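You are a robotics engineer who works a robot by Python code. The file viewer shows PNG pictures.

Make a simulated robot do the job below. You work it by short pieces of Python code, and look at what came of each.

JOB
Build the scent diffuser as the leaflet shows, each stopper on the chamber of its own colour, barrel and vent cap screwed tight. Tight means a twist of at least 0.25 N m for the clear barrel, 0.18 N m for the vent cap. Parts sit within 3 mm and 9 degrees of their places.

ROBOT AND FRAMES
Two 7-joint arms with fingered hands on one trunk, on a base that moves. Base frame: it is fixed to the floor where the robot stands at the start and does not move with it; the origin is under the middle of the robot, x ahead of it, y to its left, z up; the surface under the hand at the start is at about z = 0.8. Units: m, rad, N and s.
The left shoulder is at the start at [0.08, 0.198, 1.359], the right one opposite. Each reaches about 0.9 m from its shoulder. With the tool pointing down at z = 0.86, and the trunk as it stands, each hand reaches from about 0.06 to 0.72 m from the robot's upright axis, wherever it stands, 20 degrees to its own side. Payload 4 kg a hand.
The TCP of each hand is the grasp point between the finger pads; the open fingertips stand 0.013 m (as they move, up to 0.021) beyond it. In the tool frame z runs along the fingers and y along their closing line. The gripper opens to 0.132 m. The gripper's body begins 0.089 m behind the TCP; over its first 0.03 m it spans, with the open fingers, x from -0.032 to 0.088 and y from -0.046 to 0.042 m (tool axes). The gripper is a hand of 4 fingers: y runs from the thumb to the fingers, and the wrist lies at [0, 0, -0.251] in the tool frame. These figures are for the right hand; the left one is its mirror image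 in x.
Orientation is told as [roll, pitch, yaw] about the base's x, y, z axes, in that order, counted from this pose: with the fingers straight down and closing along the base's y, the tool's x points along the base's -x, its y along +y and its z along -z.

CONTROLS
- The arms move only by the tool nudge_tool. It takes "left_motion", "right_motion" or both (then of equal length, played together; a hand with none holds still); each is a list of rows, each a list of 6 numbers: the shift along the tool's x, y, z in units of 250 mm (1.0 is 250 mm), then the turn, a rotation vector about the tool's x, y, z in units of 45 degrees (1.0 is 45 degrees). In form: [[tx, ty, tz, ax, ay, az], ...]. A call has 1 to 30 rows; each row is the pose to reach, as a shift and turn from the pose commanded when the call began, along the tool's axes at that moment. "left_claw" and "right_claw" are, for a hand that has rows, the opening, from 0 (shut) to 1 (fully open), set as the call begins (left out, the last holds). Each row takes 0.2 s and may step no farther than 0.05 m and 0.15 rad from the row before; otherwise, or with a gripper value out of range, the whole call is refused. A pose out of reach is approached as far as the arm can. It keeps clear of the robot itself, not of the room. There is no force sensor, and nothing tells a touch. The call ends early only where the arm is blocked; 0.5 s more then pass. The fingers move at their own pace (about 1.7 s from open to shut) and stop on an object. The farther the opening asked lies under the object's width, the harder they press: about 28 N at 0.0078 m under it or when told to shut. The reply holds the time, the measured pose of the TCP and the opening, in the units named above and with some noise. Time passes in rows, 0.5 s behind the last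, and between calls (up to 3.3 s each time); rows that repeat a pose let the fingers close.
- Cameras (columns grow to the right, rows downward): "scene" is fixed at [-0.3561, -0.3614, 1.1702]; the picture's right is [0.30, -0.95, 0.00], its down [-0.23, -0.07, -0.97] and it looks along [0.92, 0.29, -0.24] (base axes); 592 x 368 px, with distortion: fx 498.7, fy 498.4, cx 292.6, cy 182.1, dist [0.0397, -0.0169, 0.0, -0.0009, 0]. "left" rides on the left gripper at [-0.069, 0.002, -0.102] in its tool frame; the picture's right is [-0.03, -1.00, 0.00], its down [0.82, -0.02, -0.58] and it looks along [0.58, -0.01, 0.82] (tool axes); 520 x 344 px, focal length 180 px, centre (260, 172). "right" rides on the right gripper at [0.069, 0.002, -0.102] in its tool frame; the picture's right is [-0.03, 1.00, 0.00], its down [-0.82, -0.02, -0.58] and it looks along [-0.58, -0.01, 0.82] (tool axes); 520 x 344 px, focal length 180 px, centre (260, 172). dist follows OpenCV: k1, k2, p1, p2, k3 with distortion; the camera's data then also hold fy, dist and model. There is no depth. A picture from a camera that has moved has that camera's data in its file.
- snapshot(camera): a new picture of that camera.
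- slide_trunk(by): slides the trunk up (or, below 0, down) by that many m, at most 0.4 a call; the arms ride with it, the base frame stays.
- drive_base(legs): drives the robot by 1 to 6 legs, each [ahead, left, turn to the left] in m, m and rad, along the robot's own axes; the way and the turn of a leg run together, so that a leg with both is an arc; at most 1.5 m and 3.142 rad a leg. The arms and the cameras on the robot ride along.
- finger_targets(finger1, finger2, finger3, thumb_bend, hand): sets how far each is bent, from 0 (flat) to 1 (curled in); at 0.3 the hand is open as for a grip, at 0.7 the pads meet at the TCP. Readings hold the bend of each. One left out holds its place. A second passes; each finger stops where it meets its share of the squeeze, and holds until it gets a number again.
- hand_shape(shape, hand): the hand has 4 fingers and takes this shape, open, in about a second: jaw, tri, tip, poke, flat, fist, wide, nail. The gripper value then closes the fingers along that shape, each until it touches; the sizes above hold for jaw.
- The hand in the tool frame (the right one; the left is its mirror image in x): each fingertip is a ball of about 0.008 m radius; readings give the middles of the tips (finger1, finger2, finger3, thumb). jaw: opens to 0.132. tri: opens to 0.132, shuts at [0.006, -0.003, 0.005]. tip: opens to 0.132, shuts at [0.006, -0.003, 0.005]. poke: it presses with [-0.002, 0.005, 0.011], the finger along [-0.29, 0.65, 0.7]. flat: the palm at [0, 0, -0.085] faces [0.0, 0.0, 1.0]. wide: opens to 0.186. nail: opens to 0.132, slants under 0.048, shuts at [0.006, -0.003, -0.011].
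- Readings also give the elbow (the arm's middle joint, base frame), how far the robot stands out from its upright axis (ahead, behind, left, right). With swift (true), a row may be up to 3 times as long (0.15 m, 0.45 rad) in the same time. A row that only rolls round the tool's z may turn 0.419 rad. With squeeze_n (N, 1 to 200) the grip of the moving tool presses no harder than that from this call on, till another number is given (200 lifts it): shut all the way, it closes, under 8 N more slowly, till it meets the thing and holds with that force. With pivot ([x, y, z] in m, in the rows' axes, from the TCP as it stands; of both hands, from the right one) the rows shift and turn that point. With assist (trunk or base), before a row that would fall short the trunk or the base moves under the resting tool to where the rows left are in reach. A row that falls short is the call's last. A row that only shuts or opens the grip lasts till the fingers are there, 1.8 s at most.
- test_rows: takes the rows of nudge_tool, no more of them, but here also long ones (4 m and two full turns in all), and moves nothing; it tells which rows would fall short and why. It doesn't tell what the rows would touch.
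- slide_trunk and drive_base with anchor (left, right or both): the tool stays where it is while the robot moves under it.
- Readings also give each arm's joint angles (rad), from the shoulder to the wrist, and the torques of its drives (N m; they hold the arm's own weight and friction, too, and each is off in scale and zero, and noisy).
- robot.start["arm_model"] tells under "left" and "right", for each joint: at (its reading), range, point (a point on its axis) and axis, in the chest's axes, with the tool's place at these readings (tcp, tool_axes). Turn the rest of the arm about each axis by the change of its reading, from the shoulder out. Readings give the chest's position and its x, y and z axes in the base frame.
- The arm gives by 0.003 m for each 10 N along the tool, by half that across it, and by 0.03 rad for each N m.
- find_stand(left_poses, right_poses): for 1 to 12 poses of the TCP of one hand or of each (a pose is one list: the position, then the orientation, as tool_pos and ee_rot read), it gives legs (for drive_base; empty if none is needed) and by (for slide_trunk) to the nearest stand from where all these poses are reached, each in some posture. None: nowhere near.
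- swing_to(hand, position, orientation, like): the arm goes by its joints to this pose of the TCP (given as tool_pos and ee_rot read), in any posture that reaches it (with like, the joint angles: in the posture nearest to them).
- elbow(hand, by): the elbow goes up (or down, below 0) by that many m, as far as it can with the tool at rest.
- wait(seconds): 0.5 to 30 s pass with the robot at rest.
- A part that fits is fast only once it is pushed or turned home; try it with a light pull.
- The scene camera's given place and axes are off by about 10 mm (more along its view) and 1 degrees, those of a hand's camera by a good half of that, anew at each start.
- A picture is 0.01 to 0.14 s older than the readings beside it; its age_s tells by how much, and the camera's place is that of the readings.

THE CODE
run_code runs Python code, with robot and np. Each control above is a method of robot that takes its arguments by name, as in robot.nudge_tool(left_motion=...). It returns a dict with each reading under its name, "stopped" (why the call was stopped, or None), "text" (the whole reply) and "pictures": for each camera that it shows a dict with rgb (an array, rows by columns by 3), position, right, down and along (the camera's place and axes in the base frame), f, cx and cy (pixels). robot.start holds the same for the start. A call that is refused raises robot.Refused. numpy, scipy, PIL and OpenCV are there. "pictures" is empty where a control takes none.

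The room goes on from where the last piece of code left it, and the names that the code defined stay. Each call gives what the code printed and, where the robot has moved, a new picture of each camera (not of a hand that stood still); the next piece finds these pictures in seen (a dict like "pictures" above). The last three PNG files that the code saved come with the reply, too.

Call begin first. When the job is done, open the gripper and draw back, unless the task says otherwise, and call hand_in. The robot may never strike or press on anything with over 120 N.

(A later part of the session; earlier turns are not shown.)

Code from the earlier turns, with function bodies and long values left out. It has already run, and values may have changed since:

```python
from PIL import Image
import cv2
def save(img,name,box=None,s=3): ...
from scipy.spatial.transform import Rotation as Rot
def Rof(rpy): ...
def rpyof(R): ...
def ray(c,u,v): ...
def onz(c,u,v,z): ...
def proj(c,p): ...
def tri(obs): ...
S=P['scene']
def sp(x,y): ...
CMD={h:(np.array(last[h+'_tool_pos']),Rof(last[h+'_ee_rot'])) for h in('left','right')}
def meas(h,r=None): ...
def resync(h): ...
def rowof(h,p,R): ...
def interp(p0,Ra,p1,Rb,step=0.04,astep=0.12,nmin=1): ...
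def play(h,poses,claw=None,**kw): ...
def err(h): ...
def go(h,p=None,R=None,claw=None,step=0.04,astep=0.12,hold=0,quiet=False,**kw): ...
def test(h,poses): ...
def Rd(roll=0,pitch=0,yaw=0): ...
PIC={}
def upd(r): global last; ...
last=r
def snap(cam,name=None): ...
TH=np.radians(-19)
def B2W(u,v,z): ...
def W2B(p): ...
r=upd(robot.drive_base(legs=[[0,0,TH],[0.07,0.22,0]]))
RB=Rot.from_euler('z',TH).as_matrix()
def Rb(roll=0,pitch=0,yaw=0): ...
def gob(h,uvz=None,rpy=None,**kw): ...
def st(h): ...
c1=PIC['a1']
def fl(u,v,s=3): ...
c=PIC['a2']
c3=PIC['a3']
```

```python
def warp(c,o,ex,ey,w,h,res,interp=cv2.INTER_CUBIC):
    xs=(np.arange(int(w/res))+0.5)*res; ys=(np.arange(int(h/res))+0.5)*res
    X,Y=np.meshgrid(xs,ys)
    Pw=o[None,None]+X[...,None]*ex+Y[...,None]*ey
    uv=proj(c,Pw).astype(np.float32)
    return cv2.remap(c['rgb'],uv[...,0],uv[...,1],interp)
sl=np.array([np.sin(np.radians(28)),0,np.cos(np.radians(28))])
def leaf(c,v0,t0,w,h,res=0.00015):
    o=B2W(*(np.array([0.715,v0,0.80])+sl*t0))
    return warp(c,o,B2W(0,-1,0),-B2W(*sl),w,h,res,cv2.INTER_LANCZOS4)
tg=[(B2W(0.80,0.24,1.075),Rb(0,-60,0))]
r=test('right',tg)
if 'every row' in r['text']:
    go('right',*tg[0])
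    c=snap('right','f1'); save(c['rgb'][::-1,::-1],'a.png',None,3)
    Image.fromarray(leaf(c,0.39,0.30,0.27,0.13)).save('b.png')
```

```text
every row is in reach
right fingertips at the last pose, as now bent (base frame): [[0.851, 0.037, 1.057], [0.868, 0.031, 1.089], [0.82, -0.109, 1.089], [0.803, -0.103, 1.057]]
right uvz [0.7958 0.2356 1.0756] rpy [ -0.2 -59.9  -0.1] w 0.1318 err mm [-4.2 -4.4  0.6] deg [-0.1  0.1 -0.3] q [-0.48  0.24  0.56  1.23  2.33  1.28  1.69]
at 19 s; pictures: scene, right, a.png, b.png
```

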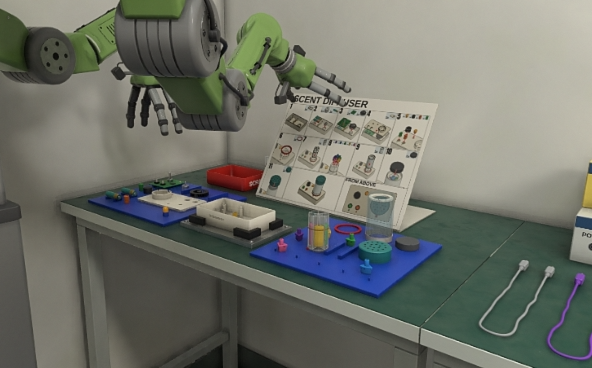

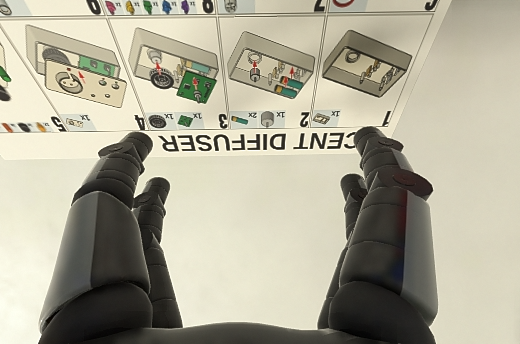

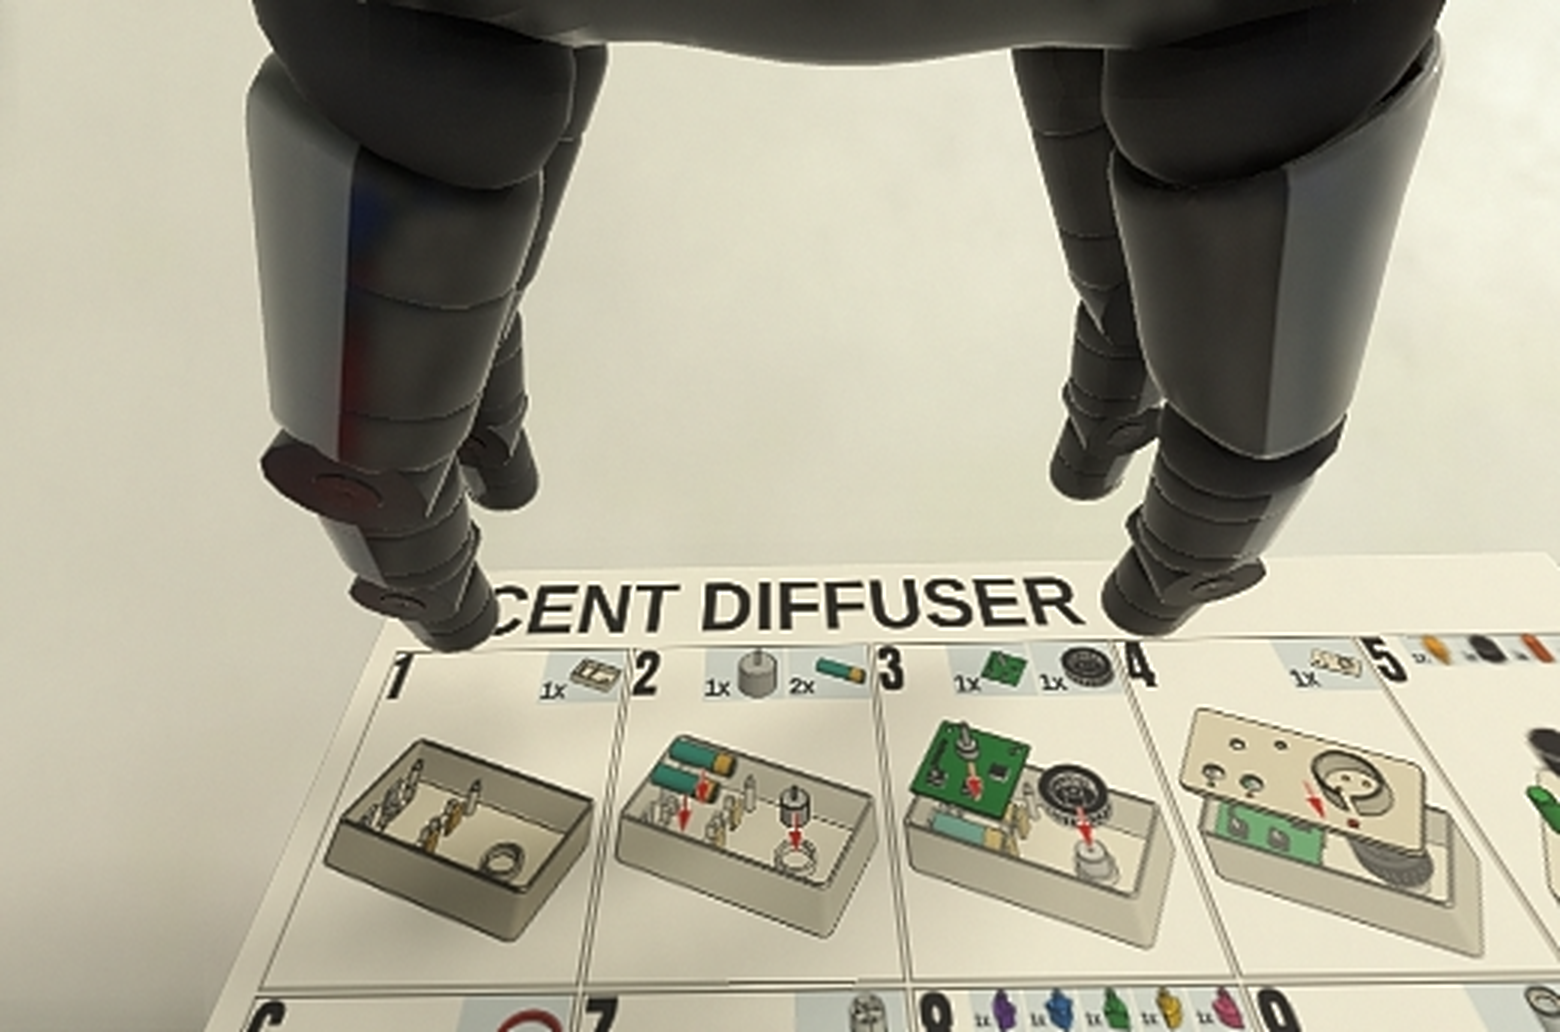

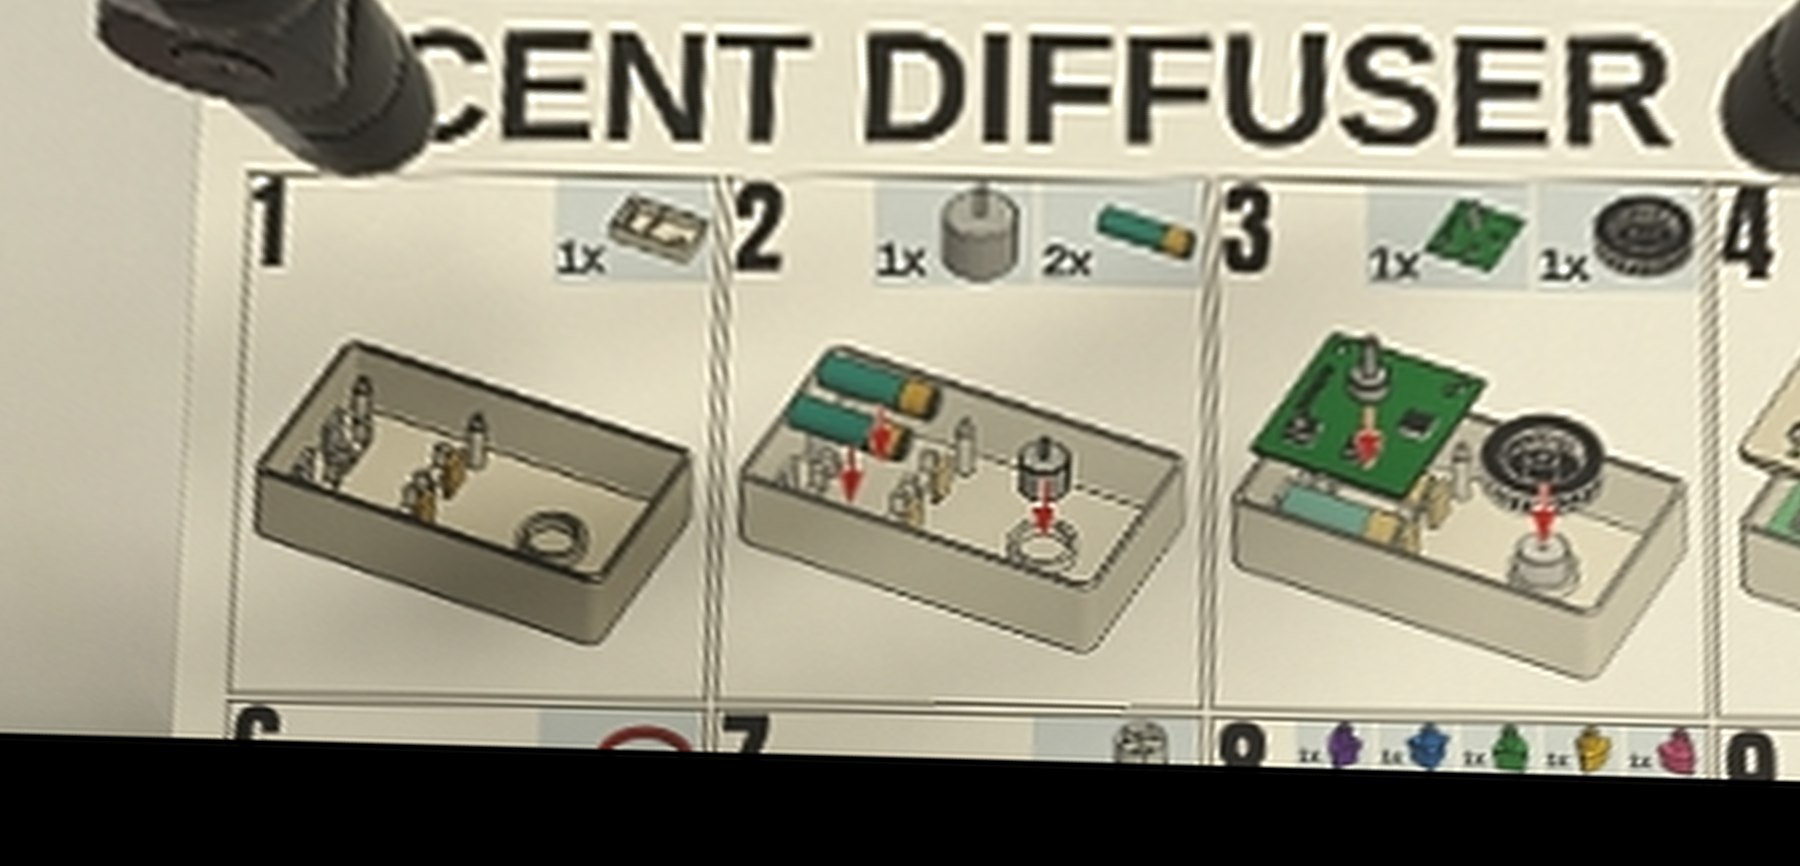

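```python
gob('right',(0.80,0.07,1.075),(0,-60,0))
c=snap('right','f2'); Image.fromarray(leaf(c,0.21,0.29,0.26,0.11)).save('a.png')
gob('right',(0.76,0.08,1.0),(0,-60,0))
c=snap('right','f3'); Image.fromarray(leaf(c,0.21,0.205,0.26,0.11)).save('b.png')
gob('right',(0.76,0.26,1.0),(0,-60,0))
c=snap('right','f4'); Image.fromarray(leaf(c,0.39,0.205,0.26,0.11)).save('c.png')
```

```text
right uvz [0.8001 0.0665 1.0763] rpy [ -0.1 -60.   -0.1] w 0.1318 err mm [ 0.1 -3.5  1.3] deg [-0.   0.  -0.2] q [-0.11  0.07  0.63  1.4   2.7   1.24  1.33]
right uvz [0.758  0.0747 0.9994] rpy [ -0.1 -60.   -0.3] w 0.1318 err mm [-2.  -5.3 -0.6] deg [-0.   0.  -0.3] q [-0.15 -0.09  0.54  1.48  2.7   1.05  1.46]
right uvz [0.7585 0.2567 1.0003] rpy [ -0.2 -60.   -0.3] w 0.1318 err mm [-1.5 -3.3  0.3] deg [-0.1  0.  -0.4] q [-0.56  0.15  0.46  1.27  2.25  1.15  1.9 ]
at 23 s; pictures: scene, right, a.png, b.png, c.png
```

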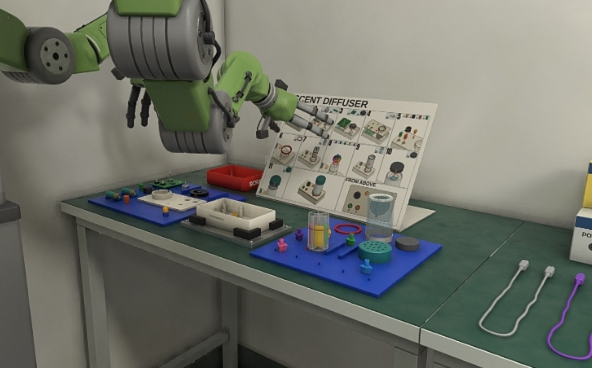

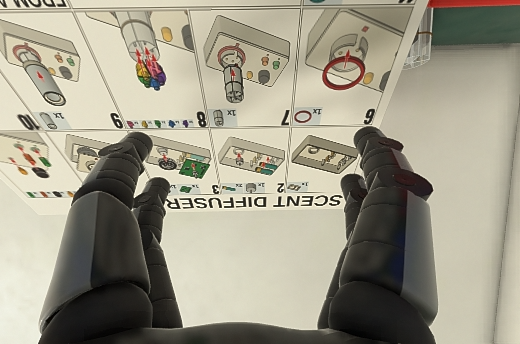

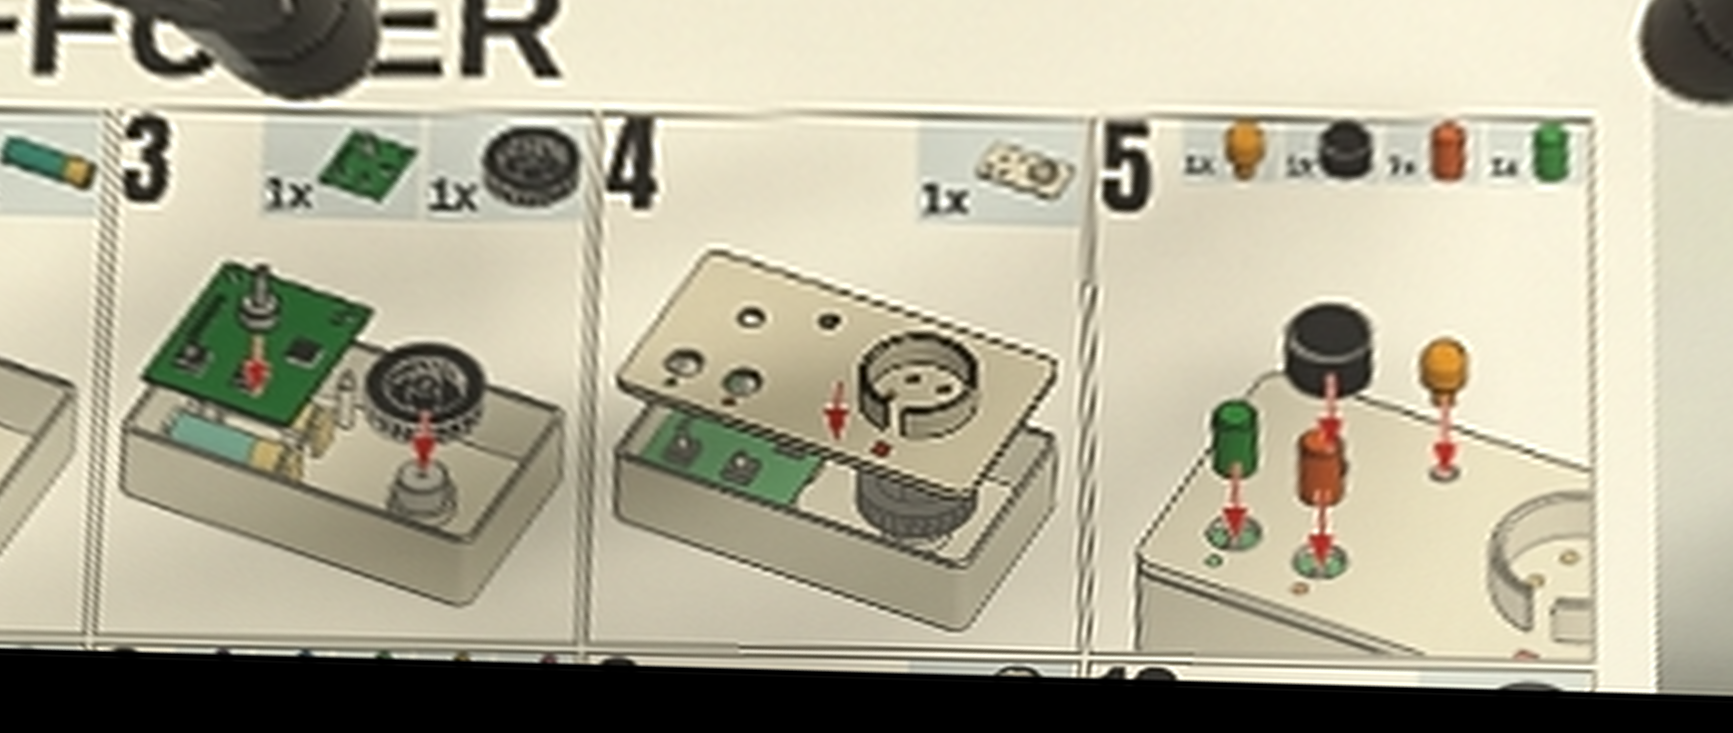

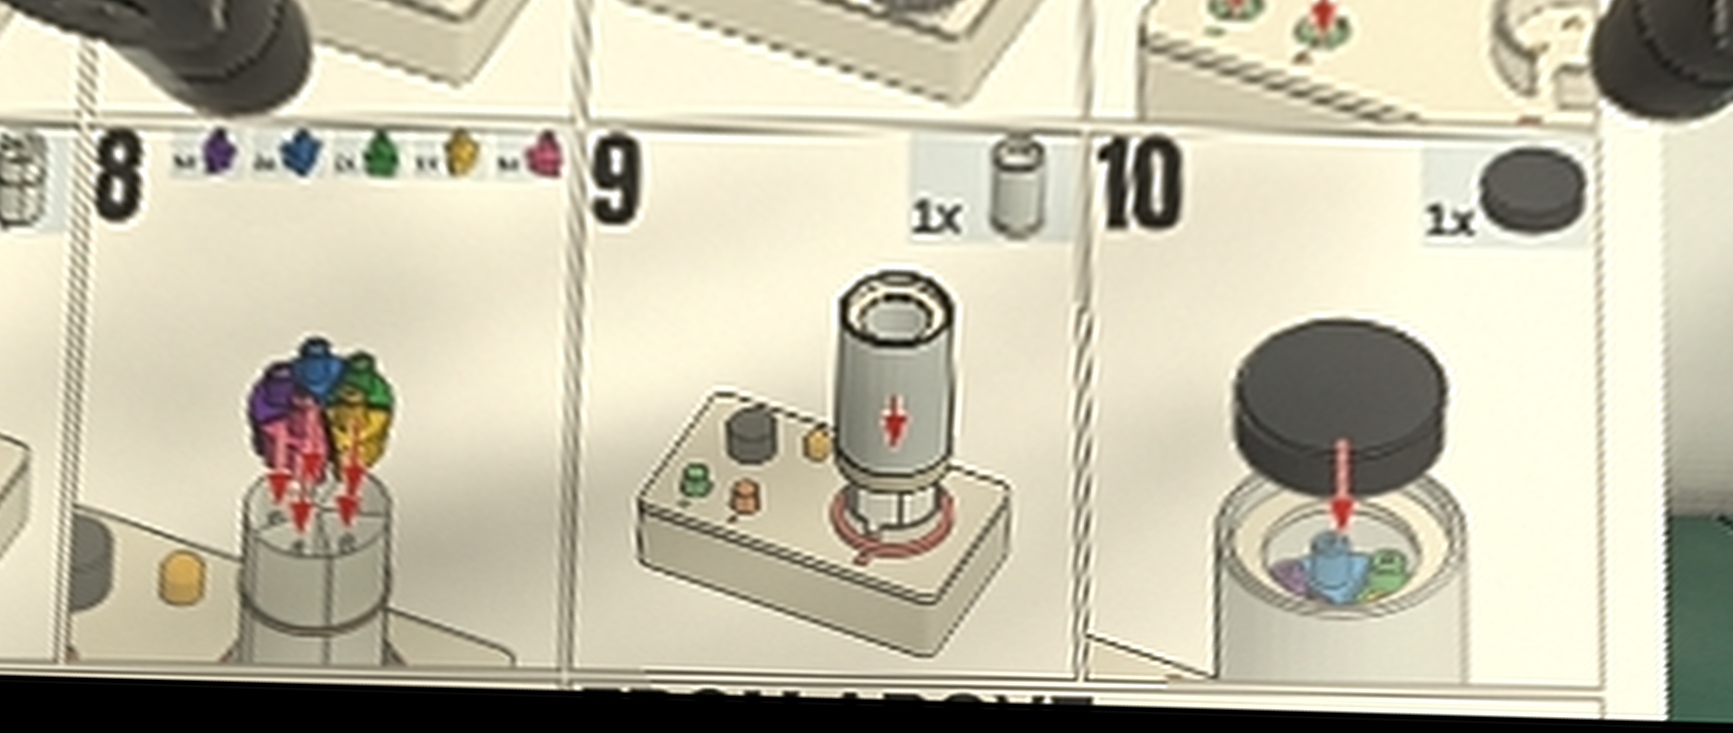

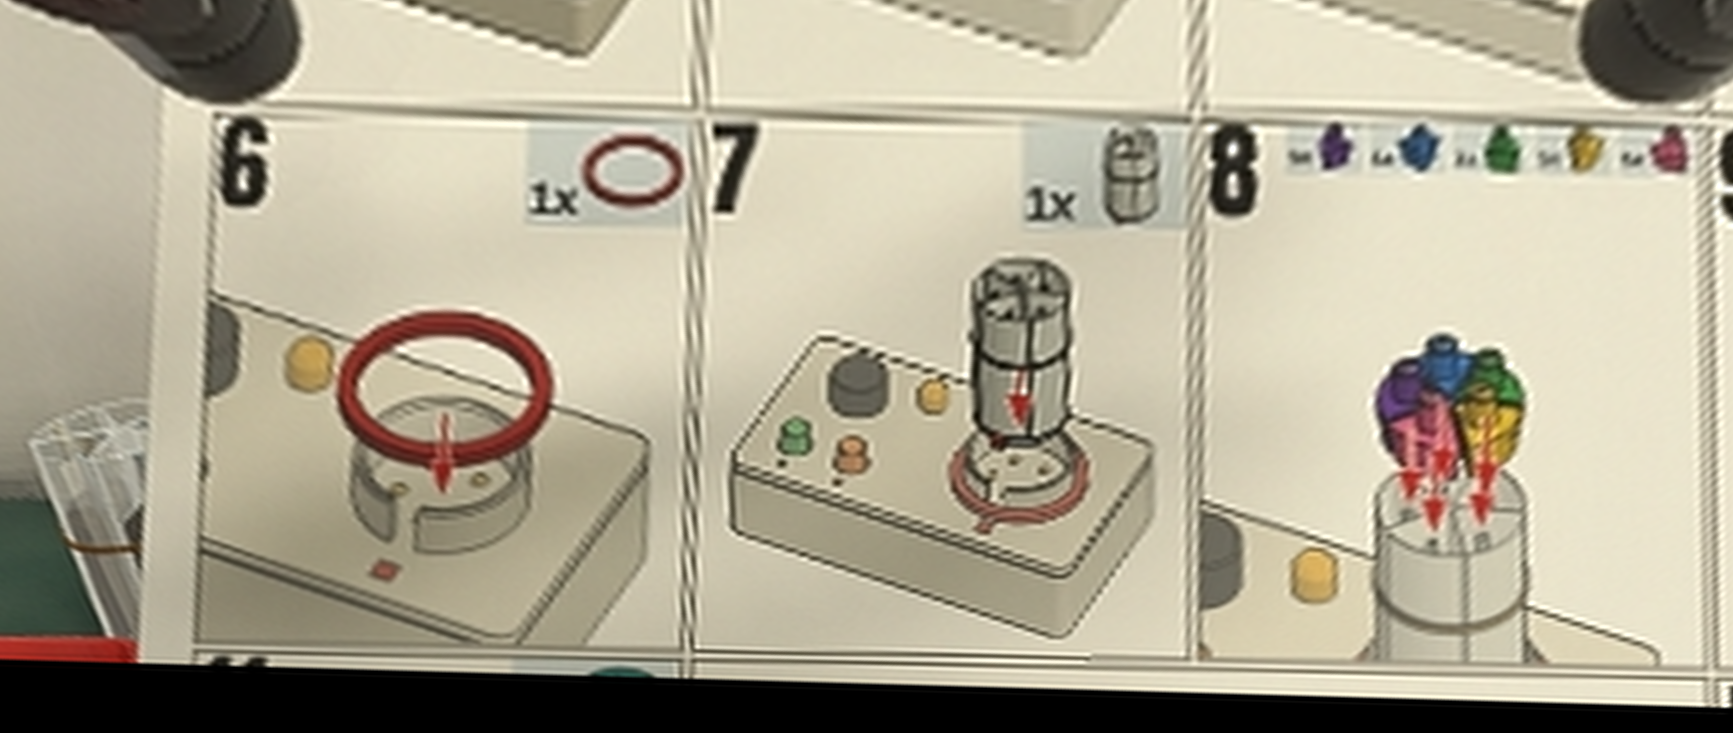

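```python
Image.fromarray(leaf(PIC['a3'],0.39,0.115,0.44,0.125,0.00025)).save('a.png')
for k in ['a1','a2','a3','f1','f2','f3','f4']:
    c=PIC[k];p,R=c['tcp']
    Rc=np.stack([c['right'],c['down'],c['along']],1)
    print(k,R.T@(c['position']-p),(R.T@Rc).T.ravel())
gob('right',(0.60,0.24,1.0),(0,-30,0))
gob('right',(0.56,0.24,0.98),(0,10,0))
for i in range(6):
    r=upd(robot.wait(seconds=0.5)); c=snap('right')
    print(r['right_tool_pos'],r['right_ee_rot'],c['position'],c['along'],c['right'],r['right_joint torques'],r['robot x, y, heading'],r['chest position'])
PIC['h0']=c; save(c['rgb'][::-1,::-1],'b.png',None,3)
```

```text
a1 [ 0.0698  0.0014 -0.102 ] [-0.0253  0.9997 -0.0011 -0.8159 -0.0212 -0.5779 -0.5778 -0.0138  0.8161]
a2 [ 0.0706  0.0008 -0.1013] [-0.0271  0.9996 -0.0007 -0.8149 -0.0226 -0.5791 -0.5788 -0.0152  0.8152]
a3 [ 0.0683  0.0022 -0.103 ] [-0.0258  0.9996 -0.0001 -0.8166 -0.0212 -0.5768 -0.5767 -0.0148  0.8169]
f1 [ 0.0691  0.0027 -0.101 ] [-0.0247  0.9996 -0.0005 -0.816  -0.0206 -0.5777 -0.5774 -0.0138  0.8162]
f2 [ 0.0692  0.0015 -0.1015] [-0.0261  0.9996 -0.0014 -0.8167 -0.0221 -0.5765 -0.5765 -0.0138  0.8171]
f3 [ 0.07    0.0024 -0.1024] [-0.0252  0.9997 -0.0015 -0.8168 -0.0214 -0.5766 -0.5764 -0.0132  0.8171]
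f4 [ 0.0689  0.0022 -0.1024] [-0.0247  0.9996 -0.0017 -0.8163 -0.0212 -0.5772 -0.577  -0.0129  0.8166]
right uvz [0.5973 0.2388 0.9977] rpy [  0.1 -30.5   0.1] w 0.1318 err mm [-2.7 -1.2 -2.3] deg [ 0.  -0.5  0.1] q [-0.61 -0.16  0.83  1.48  2.14  2.09  1.35]
right uvz [0.5586 0.2385 0.9793] rpy [0.1 9.9 0.1] w 0.1318 err mm [-1.4 -1.5 -0.7] deg [ 0.1 -0.1  0.1] q [-0.46  0.13  1.05  0.69  2.05  2.73  0.87]
[0.6062, 0.0437, 0.9792] [0.001, 0.172, -0.33] [0.558  0.0641 1.0906] [ 0.4028 -0.1517 -0.9026] [ 0.3464  0.9381 -0.0031] [-0.47, 14.16, 13.67, 6.62, 0.11, 0.28, -0.03] [0.1451, 0.1875, -0.343] [0.1453, 0.1855, 1.3687]
[0.6059, 0.0438, 0.9793] [0.0, 0.168, -0.331] [0.5577 0.0641 1.0907] [ 0.4031 -0.1518 -0.9024] [ 0.3464  0.9381 -0.0031] [0.03, 14.81, 13.02, 6.7, 0.19, 0.18, -0.04] [0.1451, 0.1875, -0.343] [0.145, 0.1856, 1.3687]
[0.606, 0.0438, 0.9794] [0.0, 0.168, -0.331] [0.5577 0.0641 1.0908] [ 0.4032 -0.1518 -0.9024] [ 0.3465  0.9381 -0.0031] [0.34, 13.98, 13.36, 6.35, 0.16, 0.18, -0.06] [0.1451, 0.1875, -0.343] [0.145, 0.1856, 1.3687]
[0.606, 0.0438, 0.9794] [0.0, 0.168, -0.331] [0.5578 0.0641 1.0907] [ 0.4031 -0.1518 -0.9024] [ 0.3464  0.9381 -0.0031] [-0.23, 13.26, 13.88, 6.4, 0.12, 0.12, -0.05] [0.1451, 0.1875, -0.343] [0.1451, 0.1856, 1.3687]
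[0.606, 0.0438, 0.9794] [0.0, 0.168, -0.331] [0.5578 0.0641 1.0907] [ 0.4031 -0.1518 -0.9024] [ 0.3464  0.9381 -0.0031] [-0.26, 14.32, 13.96, 6.8, 0.07, 0.19, 0.03] [0.1451, 0.1875, -0.343] [0.1451, 0.1856, 1.3687]
[0.606, 0.0438, 0.9794] [0.0, 0.168, -0.331] [0.5577 0.0641 1.0907] [ 0.4032 -0.1518 -0.9024] [ 0.3464  0.9381 -0.0031] [-0.07, 13.82, 13.47, 6.93, 0.18, 0.19, 0.01] [0.1451, 0.1875, -0.343] [0.145, 0.1856, 1.3687]
at 30 s; pictures: scene, right, a.png, b.png
```

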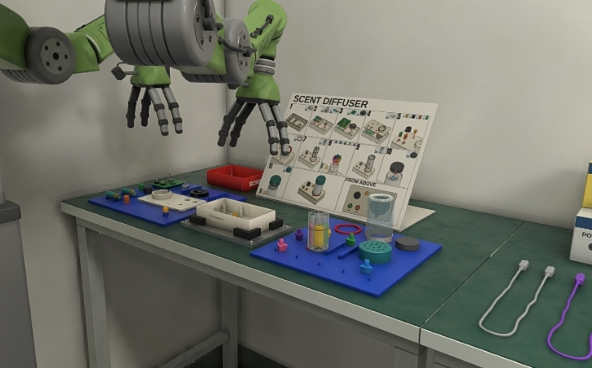

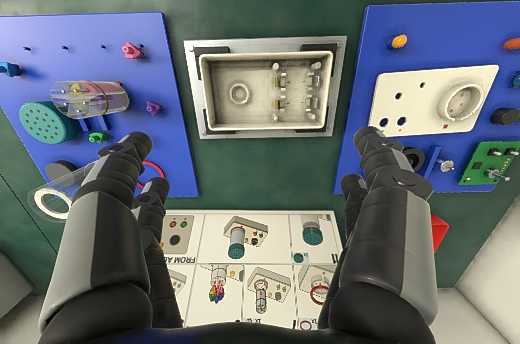

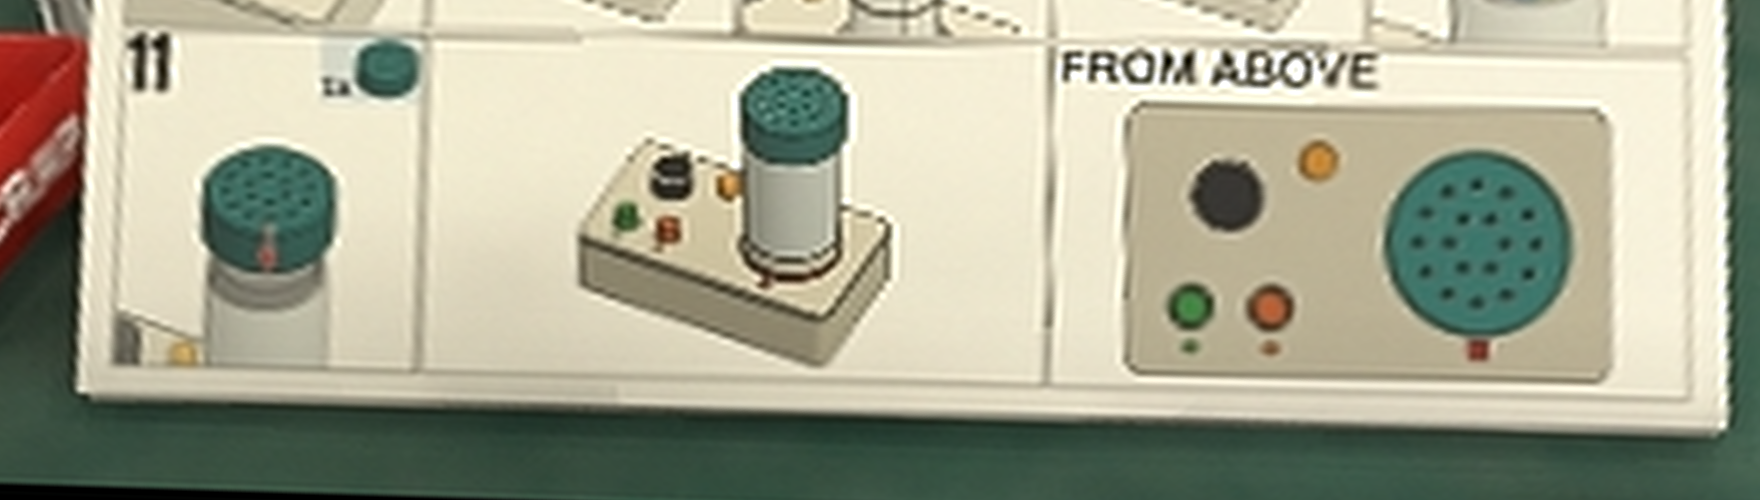

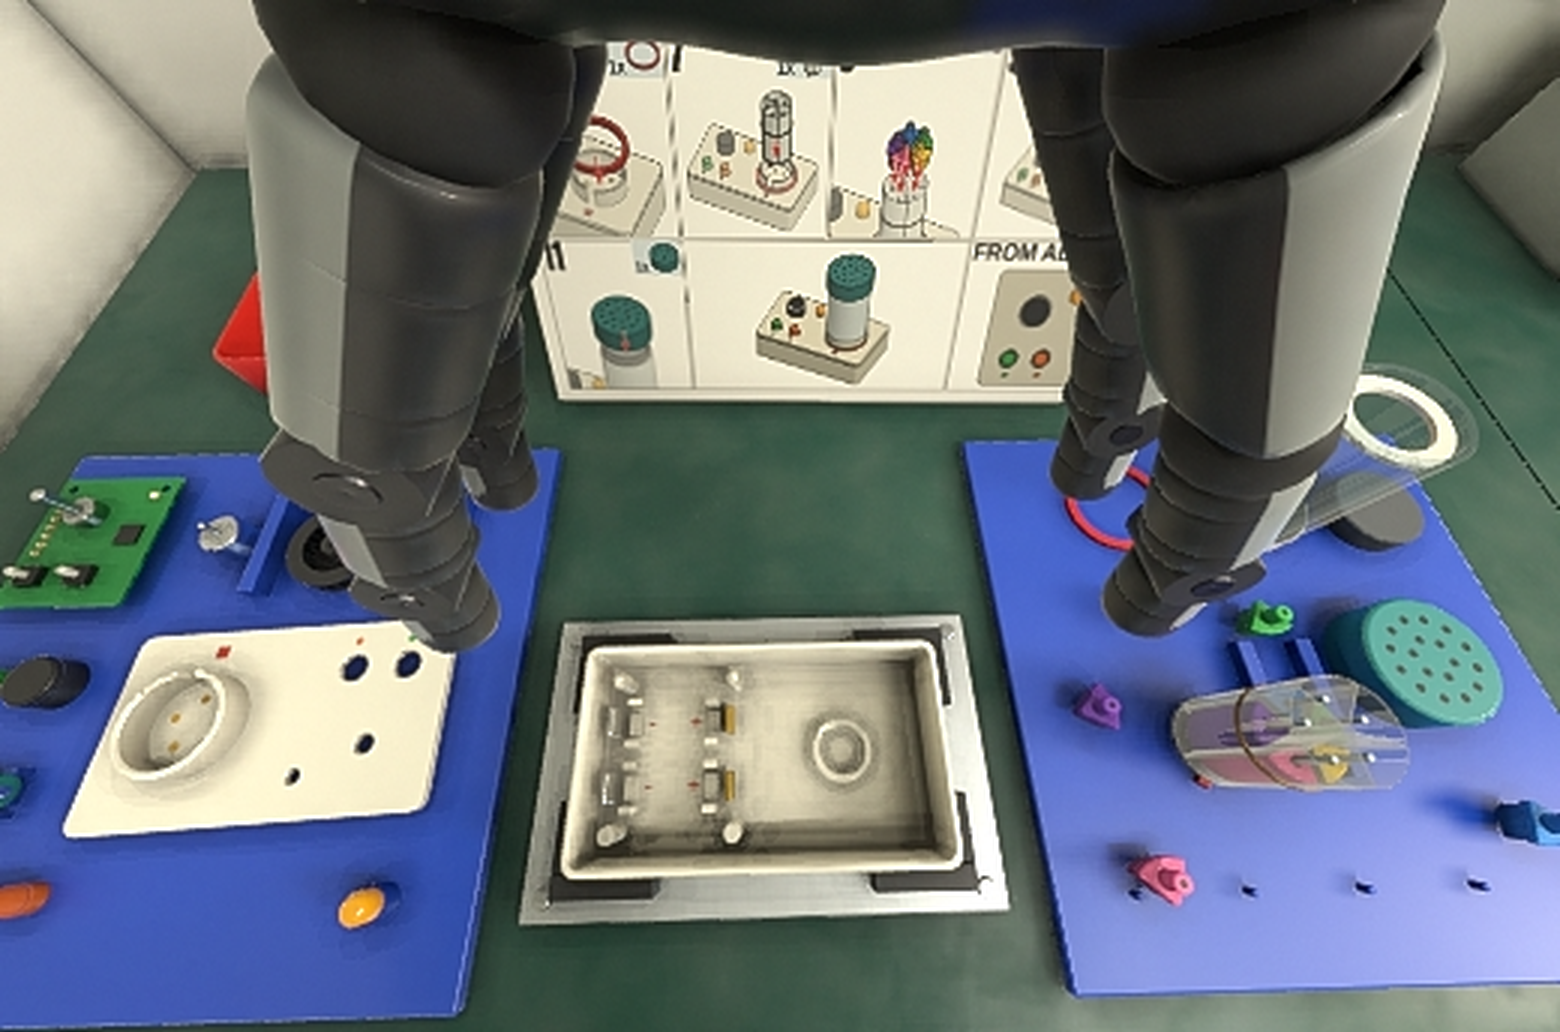

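```python
def ok(h,p,R):
    ps=interp(*CMD[h],p,R)
    if len(ps)>30: ps=ps[len(ps)//30::2][:29]+[ps[-1]]
    r=robot.test_rows(**{h+'_motion':[rowof(h,a,b) for a,b in ps]})
    good='every row is in reach' in r['text']
    if not good: print('NOT OK',r['text'][:260])
    return good
VR=[]
def views(h,lst,store):
    for uvz,rpy in lst:
        p,R=B2W(*uvz),Rb(*rpy)
        if not ok(h,p,R): print(uvz,rpy); continue
        r=go(h,p,R,hold=2,quiet=True)
        if r.get('stopped'): break
        upd(robot.wait(seconds=0.6))
        store.append(snap(h))
    st(h)
views('right',[((0.56,0.24,0.94),(0,0,0)),((0.54,0.22,0.92),(0,15,0)),((0.56,0.24,0.94),(0,0,-45)),((0.54,0.20,0.95),(0,0,-90)),((0.56,0.22,0.95),(0,-20,-40)),((0.56,0.16,0.97),(0,-20,0)),
 ((0.56,0.22,0.96),(0,-20,30)),((0.55,0.25,0.94),(0,0,45)),((0.54,0.27,0.94),(0,0,90)),((0.52,0.25,0.94),(0,0,135)),((0.50,0.22,0.94),(0,0,180)),((0.52,0.15,0.97),(0,0,135)),((0.55,0.10,0.98),(0,0,90)),((0.57,0.05,0.98),(0,0,45)),((0.58,0.02,0.98),(0,0,0)),((0.52,0.02,0.98),(0,-15,0)),((0.58,0.0,0.98),(0,0,-45))],VR)
print(len(VR))
def sheet(imgs,name,n=4,s=1):
    rows=[]
    imgs=list(imgs)
    while len(imgs)%n: imgs.append(np.zeros_like(imgs[0]))
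    im=np.vstack([np.hstack(imgs[i:i+n]) for i in range(0,len(imgs),n)])
    save(im,name,None,s)
sheet([c['rgb'] for c in VR],'a.png',4,1)
```

```text
right uvz [ 0.5757 -0.0042  0.9809] rpy [  0.2   0.1 -44.9] w 0.1318 err mm [-4.3 -4.2  0.9] deg [ 0.2 -0.1  0.1] q [ 0.06 -0.06  0.88  1.24  1.87  2.83  1.02]
17
at 71 s; pictures: scene, right
```

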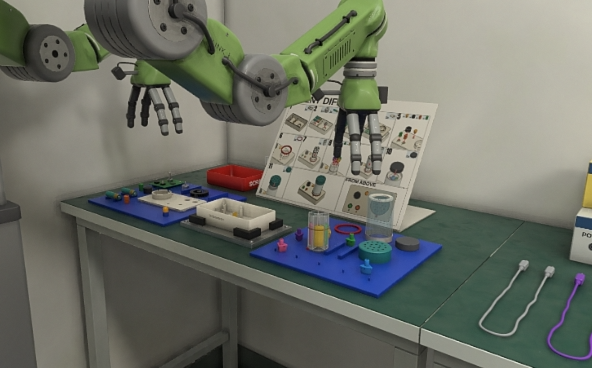

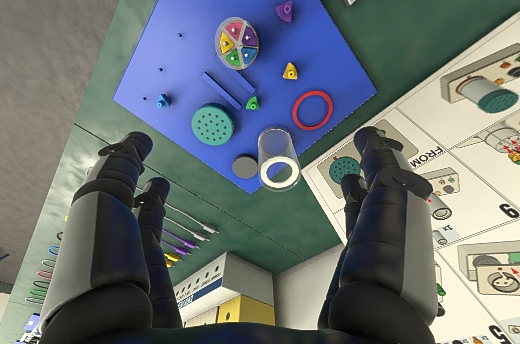

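View /workdir/runs/start0/a.png

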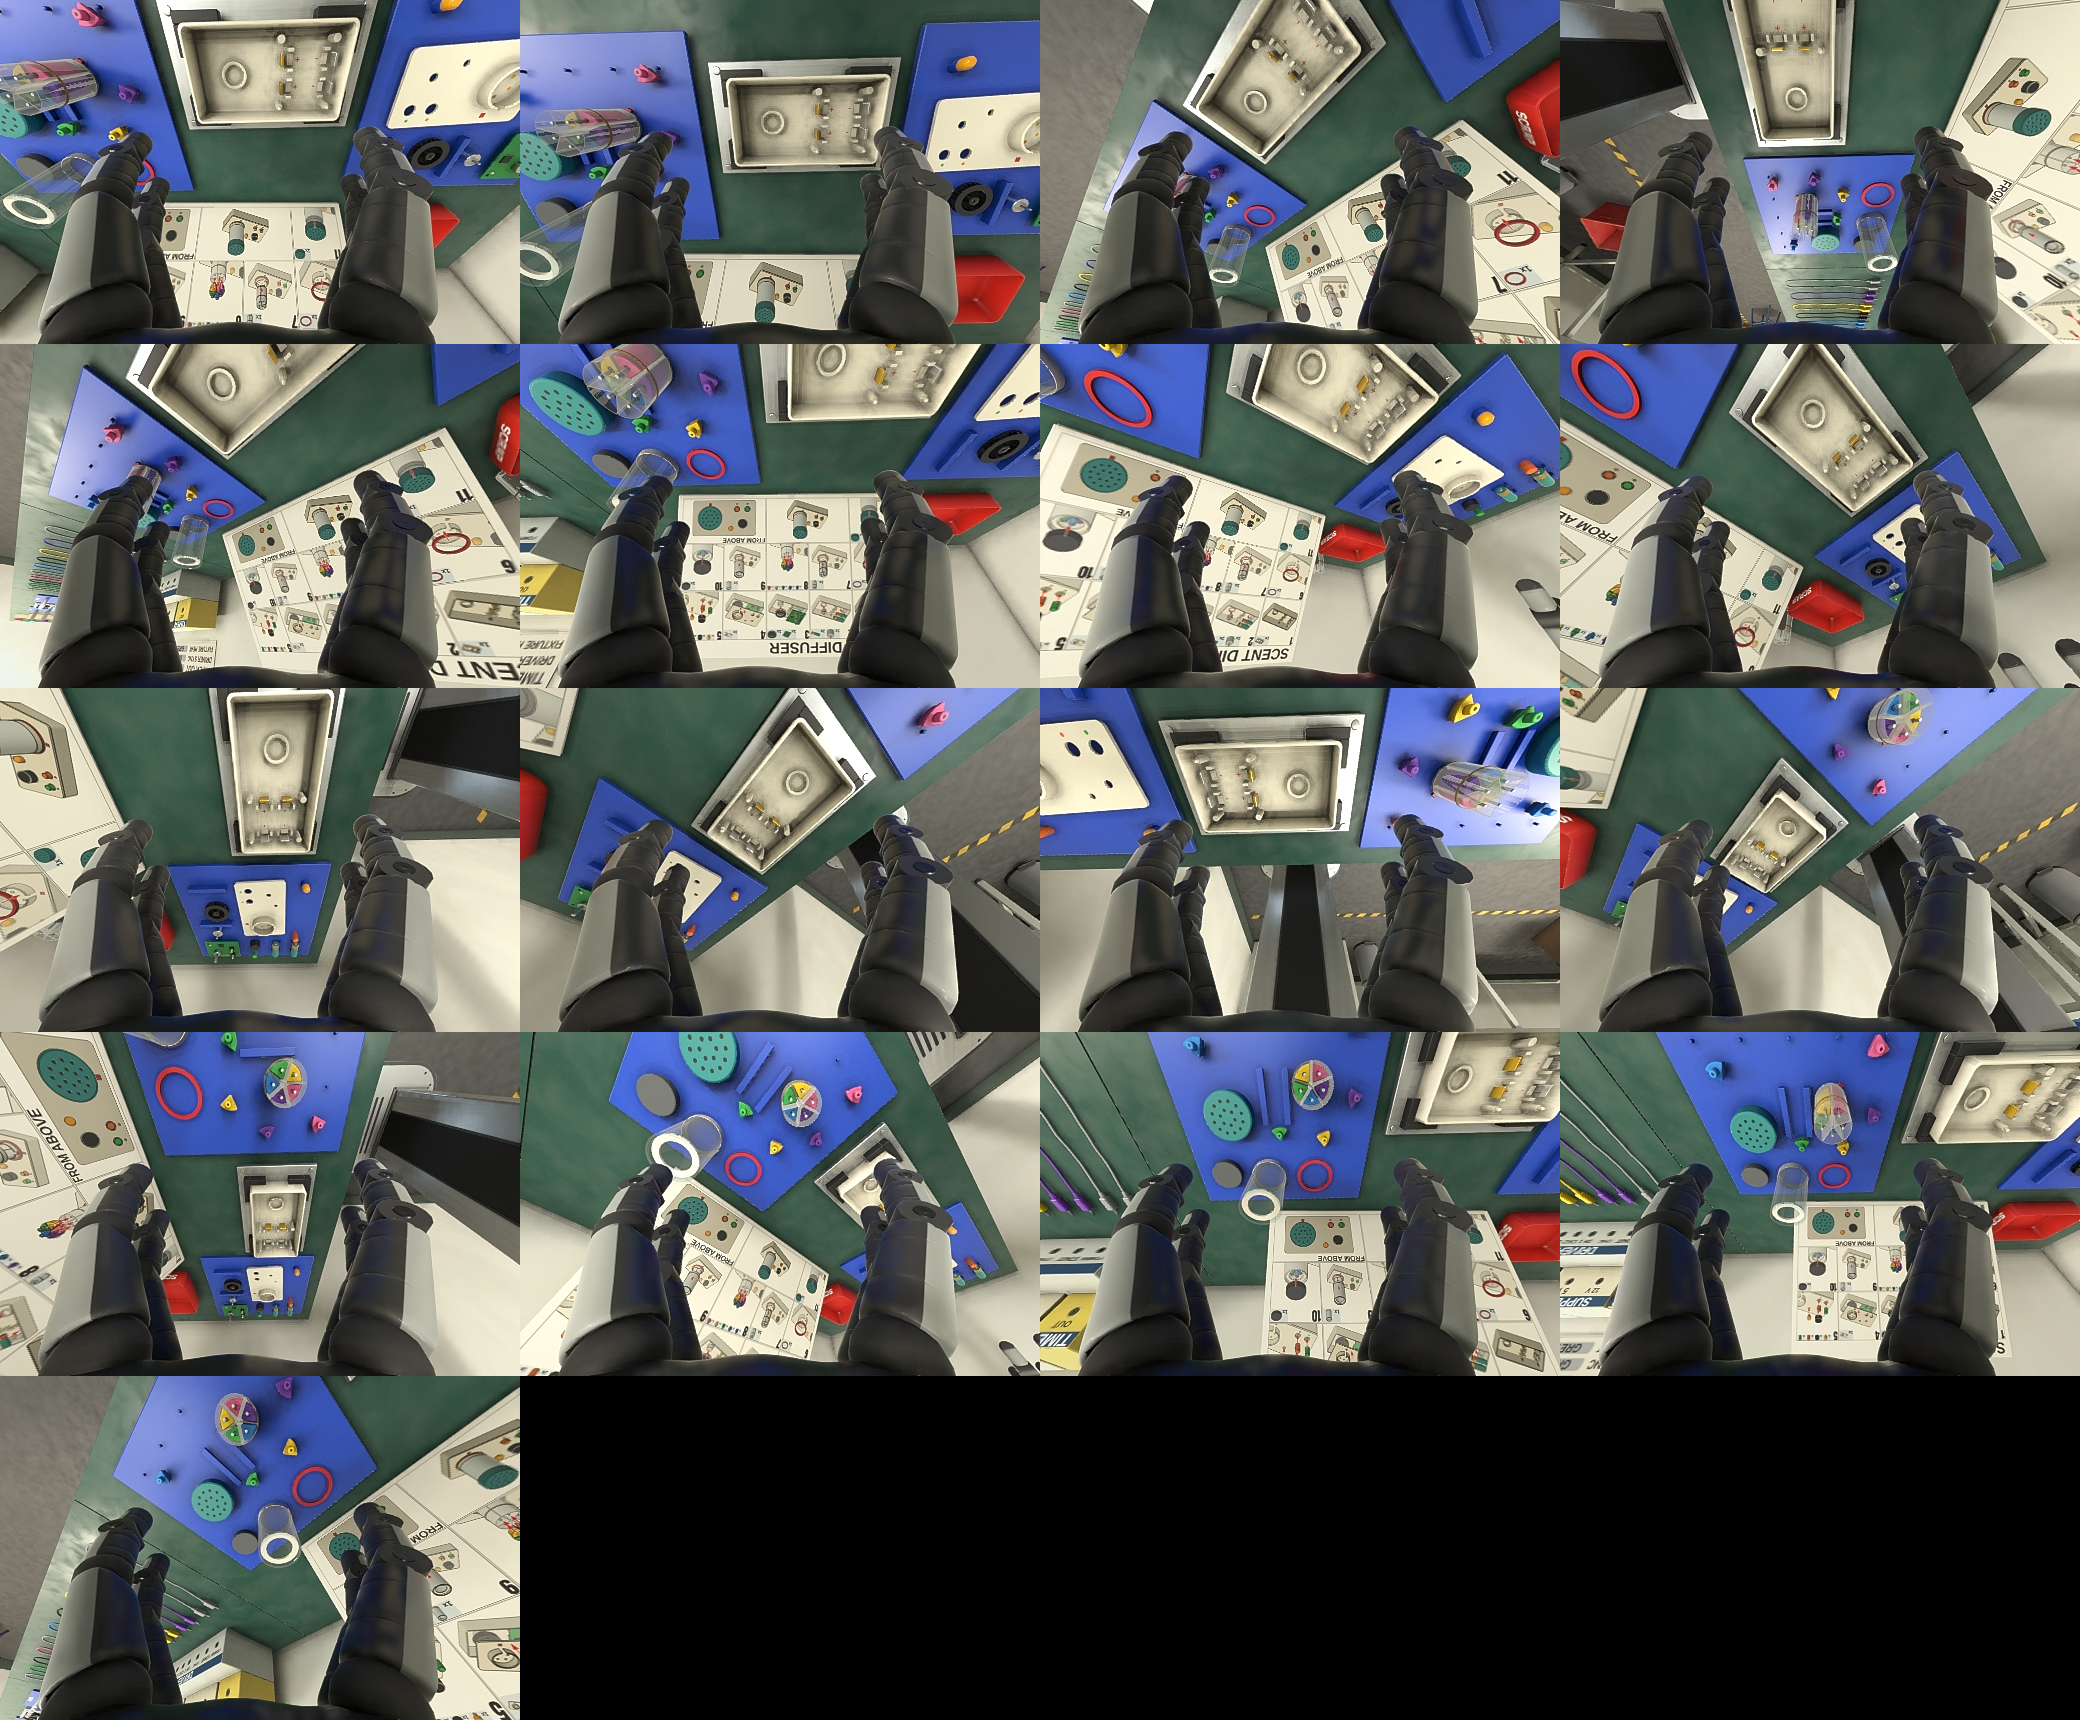

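```python
from scipy.optimize import least_squares
from scipy.sparse import lil_matrix
def fingermask(vs):
    st_=np.stack([c['rgb'].astype(float).mean(2) for c in vs]); 
    m=(np.percentile(st_,85,axis=0)<75)|(st_.std(0)<14)
    m[:120]=False
    m=cv2.morphologyEx(m.astype(np.uint8),cv2.MORPH_OPEN,np.ones((3,3),np.uint8))
    return m
FM=np.zeros((344,520),np.uint8)
cv2.fillPoly(FM,[np.array([(30,344),(50,230),(70,175),(95,140),(135,122),(160,135),(178,180),(172,240),(190,320),(310,320),(335,230),(335,175),(348,130),(375,118),(440,170),(445,280),(445,344)],np.int32)],1)
def planes():
    return [(B2W(0.72,0.68,0.81),B2W(0,-1,0),B2W(-1,0,0),0.86,0.34),
            (B2W(*(np.array([0.715,0.40,0.80])+sl*0.3)),B2W(0,-1,0),-B2W(*sl),0.46,0.3)]
sift=cv2.SIFT_create(contrastThreshold=0.02)
def feats(c,res=0.0006):
    out=[]
    for pi,(o,ex,ey,w,h) in enumerate(planes()):
        im=warp(c,o,ex,ey,w,h,res)
        mk=warp({**c,'rgb':(1-FM)*255},o,ex,ey,w,h,res,cv2.INTER_NEAREST)
        xs=(np.arange(im.shape[1])+.5)*res; ys=(np.arange(im.shape[0])+.5)*res
        X,Y=np.meshgrid(xs,ys); Pw=o+X[...,None]*ex+Y[...,None]*ey
        d=Pw-c['position']; dep=d@c['along']
        mk[(dep<0.05)|(np.linalg.norm(d,axis=2)>0.45)]=0
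        mk=cv2.erode(mk,np.ones((11,11),np.uint8))
        g=cv2.cvtColor(im,cv2.COLOR_RGB2GRAY)
        kp=sift.detect(g,mk); seen_=set(); k2=[]
        for k in kp:
            key=(round(k.pt[0]),round(k.pt[1]))
            if key in seen_ or k.size>16 or k.size<3: continue
            seen_.add(key); k.angle=0; k2.append(k)
        if not k2: out.append(None); continue
        k2,de=sift.compute(g,k2)
        xy=(np.array([k.pt for k in k2])-0.25+0.5)*res
        Pw=o+xy[:,:1]*ex+xy[:,1:]*ey
        out.append((Pw,proj(c,Pw),de/np.linalg.norm(de,axis=1,keepdims=True)))
    return out
def matchall(vs):
    F=[feats(c) for c in vs]; M=[]
    for i in range(len(vs)):
        for j in range(i+1,len(vs)):
            for pi in range(2):
                a,b=F[i][pi],F[j][pi]
                if a is None or b is None: continue
                D=np.sqrt(np.maximum(2-2*a[2]@b[2].T,0)); G=np.linalg.norm(a[0][:,None]-b[0][None],axis=2)
                D=np.where(G<0.03,D,9)
                if D.shape[1]<2: continue
                jj=D.argmin(1); ii=D.argmin(0); Ds=np.sort(D,1)
                for k in range(len(jj)):
                    if ii[jj[k]]==k and Ds[k,0]<0.38 and Ds[k,0]<0.75*Ds[k,1]: M.append((i,j,*a[1][k],*b[1][jj[k]],pi))
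    return np.array(M)
CV=VR+[PIC[k] for k in ['h0','a3','f3','f4']]
M=matchall(CV); print(M.shape,(M[:,6]==0).sum())
def Rcam(c): return np.stack([c['right'],c['down'],c['along']],1)
def orth(R):
    U,_,Vt=np.linalg.svd(R); return U@Vt
def epi(x,vs,M,free=False):
    Rs=np.array([orth(Rcam(c)) for c in vs]); ps=np.array([c['position'] for c in vs])
    ps=ps+Rs@(x[:3]*1e-3); Rs=Rs@Rot.from_rotvec(x[3:6]*1e-3).as_matrix()
    f=180.4+x[6]; cx=260+x[7]; cy=172+x[8]; k1=x[9]*1e-2
    if free:
        d=x[10:].reshape(-1,6)*1e-3; ps=ps+d[:,:3]; Rs=Rot.from_rotvec(d[:,3:]).as_matrix()@Rs
    i=M[:,0].astype(int);j=M[:,1].astype(int)
    def rays(uv,k):
        q=np.c_[(uv[:,0]-cx)/f,(uv[:,1]-cy)/f]; q=q*(1-k1*(q**2).sum(1,keepdims=True))
        d=np.einsum('nij,nj->ni',Rs[k],np.c_[q,np.ones(len(uv))]); return d/np.linalg.norm(d,axis=1,keepdims=True)
    a=rays(M[:,2:4],i);b=rays(M[:,4:6],j); t=ps[j]-ps[i]; t/=np.linalg.norm(t,axis=1,keepdims=True)
    n1=np.cross(t,a);n2=np.cross(t,b)
    return 180*(n1*b).sum(1)/np.sqrt((n1**2).sum(1)+(n2**2).sum(1))
x0=np.zeros(10); print('before',np.median(np.abs(epi(x0,CV,M))))
for pri in ([1e2]*4,[0.3,0.3,0.3,0.3]):
    s=least_squares(lambda x:np.r_[epi(x,CV,M),x[6:]*pri],x0,loss='cauchy',f_scale=0.3)
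    print(s.x,np.median(np.abs(epi(s.x,CV,M))))
s2=least_squares(lambda x:np.r_[epi(x,CV,M,True),x[6:10]*0.3,x[10:]*0.3],np.r_[s.x,np.zeros(6*len(CV))],loss='cauchy',f_scale=0.3)
print(s2.x[:10],np.median(np.abs(epi(s2.x,CV,M,True)))); print(np.round(s2.x[10:].reshape(-1,6),1))
```

```text
(9677, 7) 2093
before 0.6531751324208418
[ 3.3352  1.4864  1.4438  2.1821  2.5526 -1.8264 -1.8501 -1.4363  0.0005 -0.0002] 0.2426774351490587
[ 3.3575  1.7203  1.2594  1.1823  2.375  -1.7866 -1.748  -1.4614  0.2928  0.0067] 0.24090594294646184
[ 3.7871 -0.8816 -0.6515 -0.4091  3.1765 -1.4427  0.3919 -0.4795 -0.417   0.0411] 0.0862849512398633
[[-1.1 -0.   0.8  0.3 -0.1 -1. ]
 [ 1.  -0.7 -0.4 -0.5  0.1  0.1]
 [ 0.7  0.6  0.8 -1.9 -0.1  0.3]
 [-1.   0.1 -0.4  0.3  0.3  1.6]
 [ 0.2  0.   0.1 -0.2 -0.1  0.4]
 [ 0.2 -0.  -0.3 -0.2  0.8  1. ]
 [ 0.5  1.1  0.1  0.7 -0.5 -0.1]
 [-0.1  0.  -0.6  0.7  0.1  0.4]
 [ 0.4 -1.5  0.3 -0.2 -0.6 -0. ]
 [ 0.5 -0.   0.1 -0.3 -0.  -0.3]
 [-2.8  0.3 -0.3 -0.7 -8.3 -0.1]
 [-0.3 -0.1  0.3  0.1  0.  -0.1]
 [-1.  -0.3 -0.1  0.8  0.   2.1]
 [-0.   0.3 -0.4 -0.9 -0.   0.3]
 [ 0.6  0.2  0.2  0.7  0.1 -0.7]
 [ 0.   0.1  0.1  1.3  0.1  2.3]
 [-0.3 -1.7  0.   0.   0.2 -0.6]
 [-0.9 -1.9  0.8 -0.3  0.3 -0.8]
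 [-0.5  0.4 -1.   0.3  0.1 -0.1]
 [ 0.4  0.3  0.4 -0.3 -0.7  0.1]
 [ 0.1 -0.3 -0.4 -0.1  0.2 -0.7]]
at 71 s; pictures: none, as the robot has not moved
```

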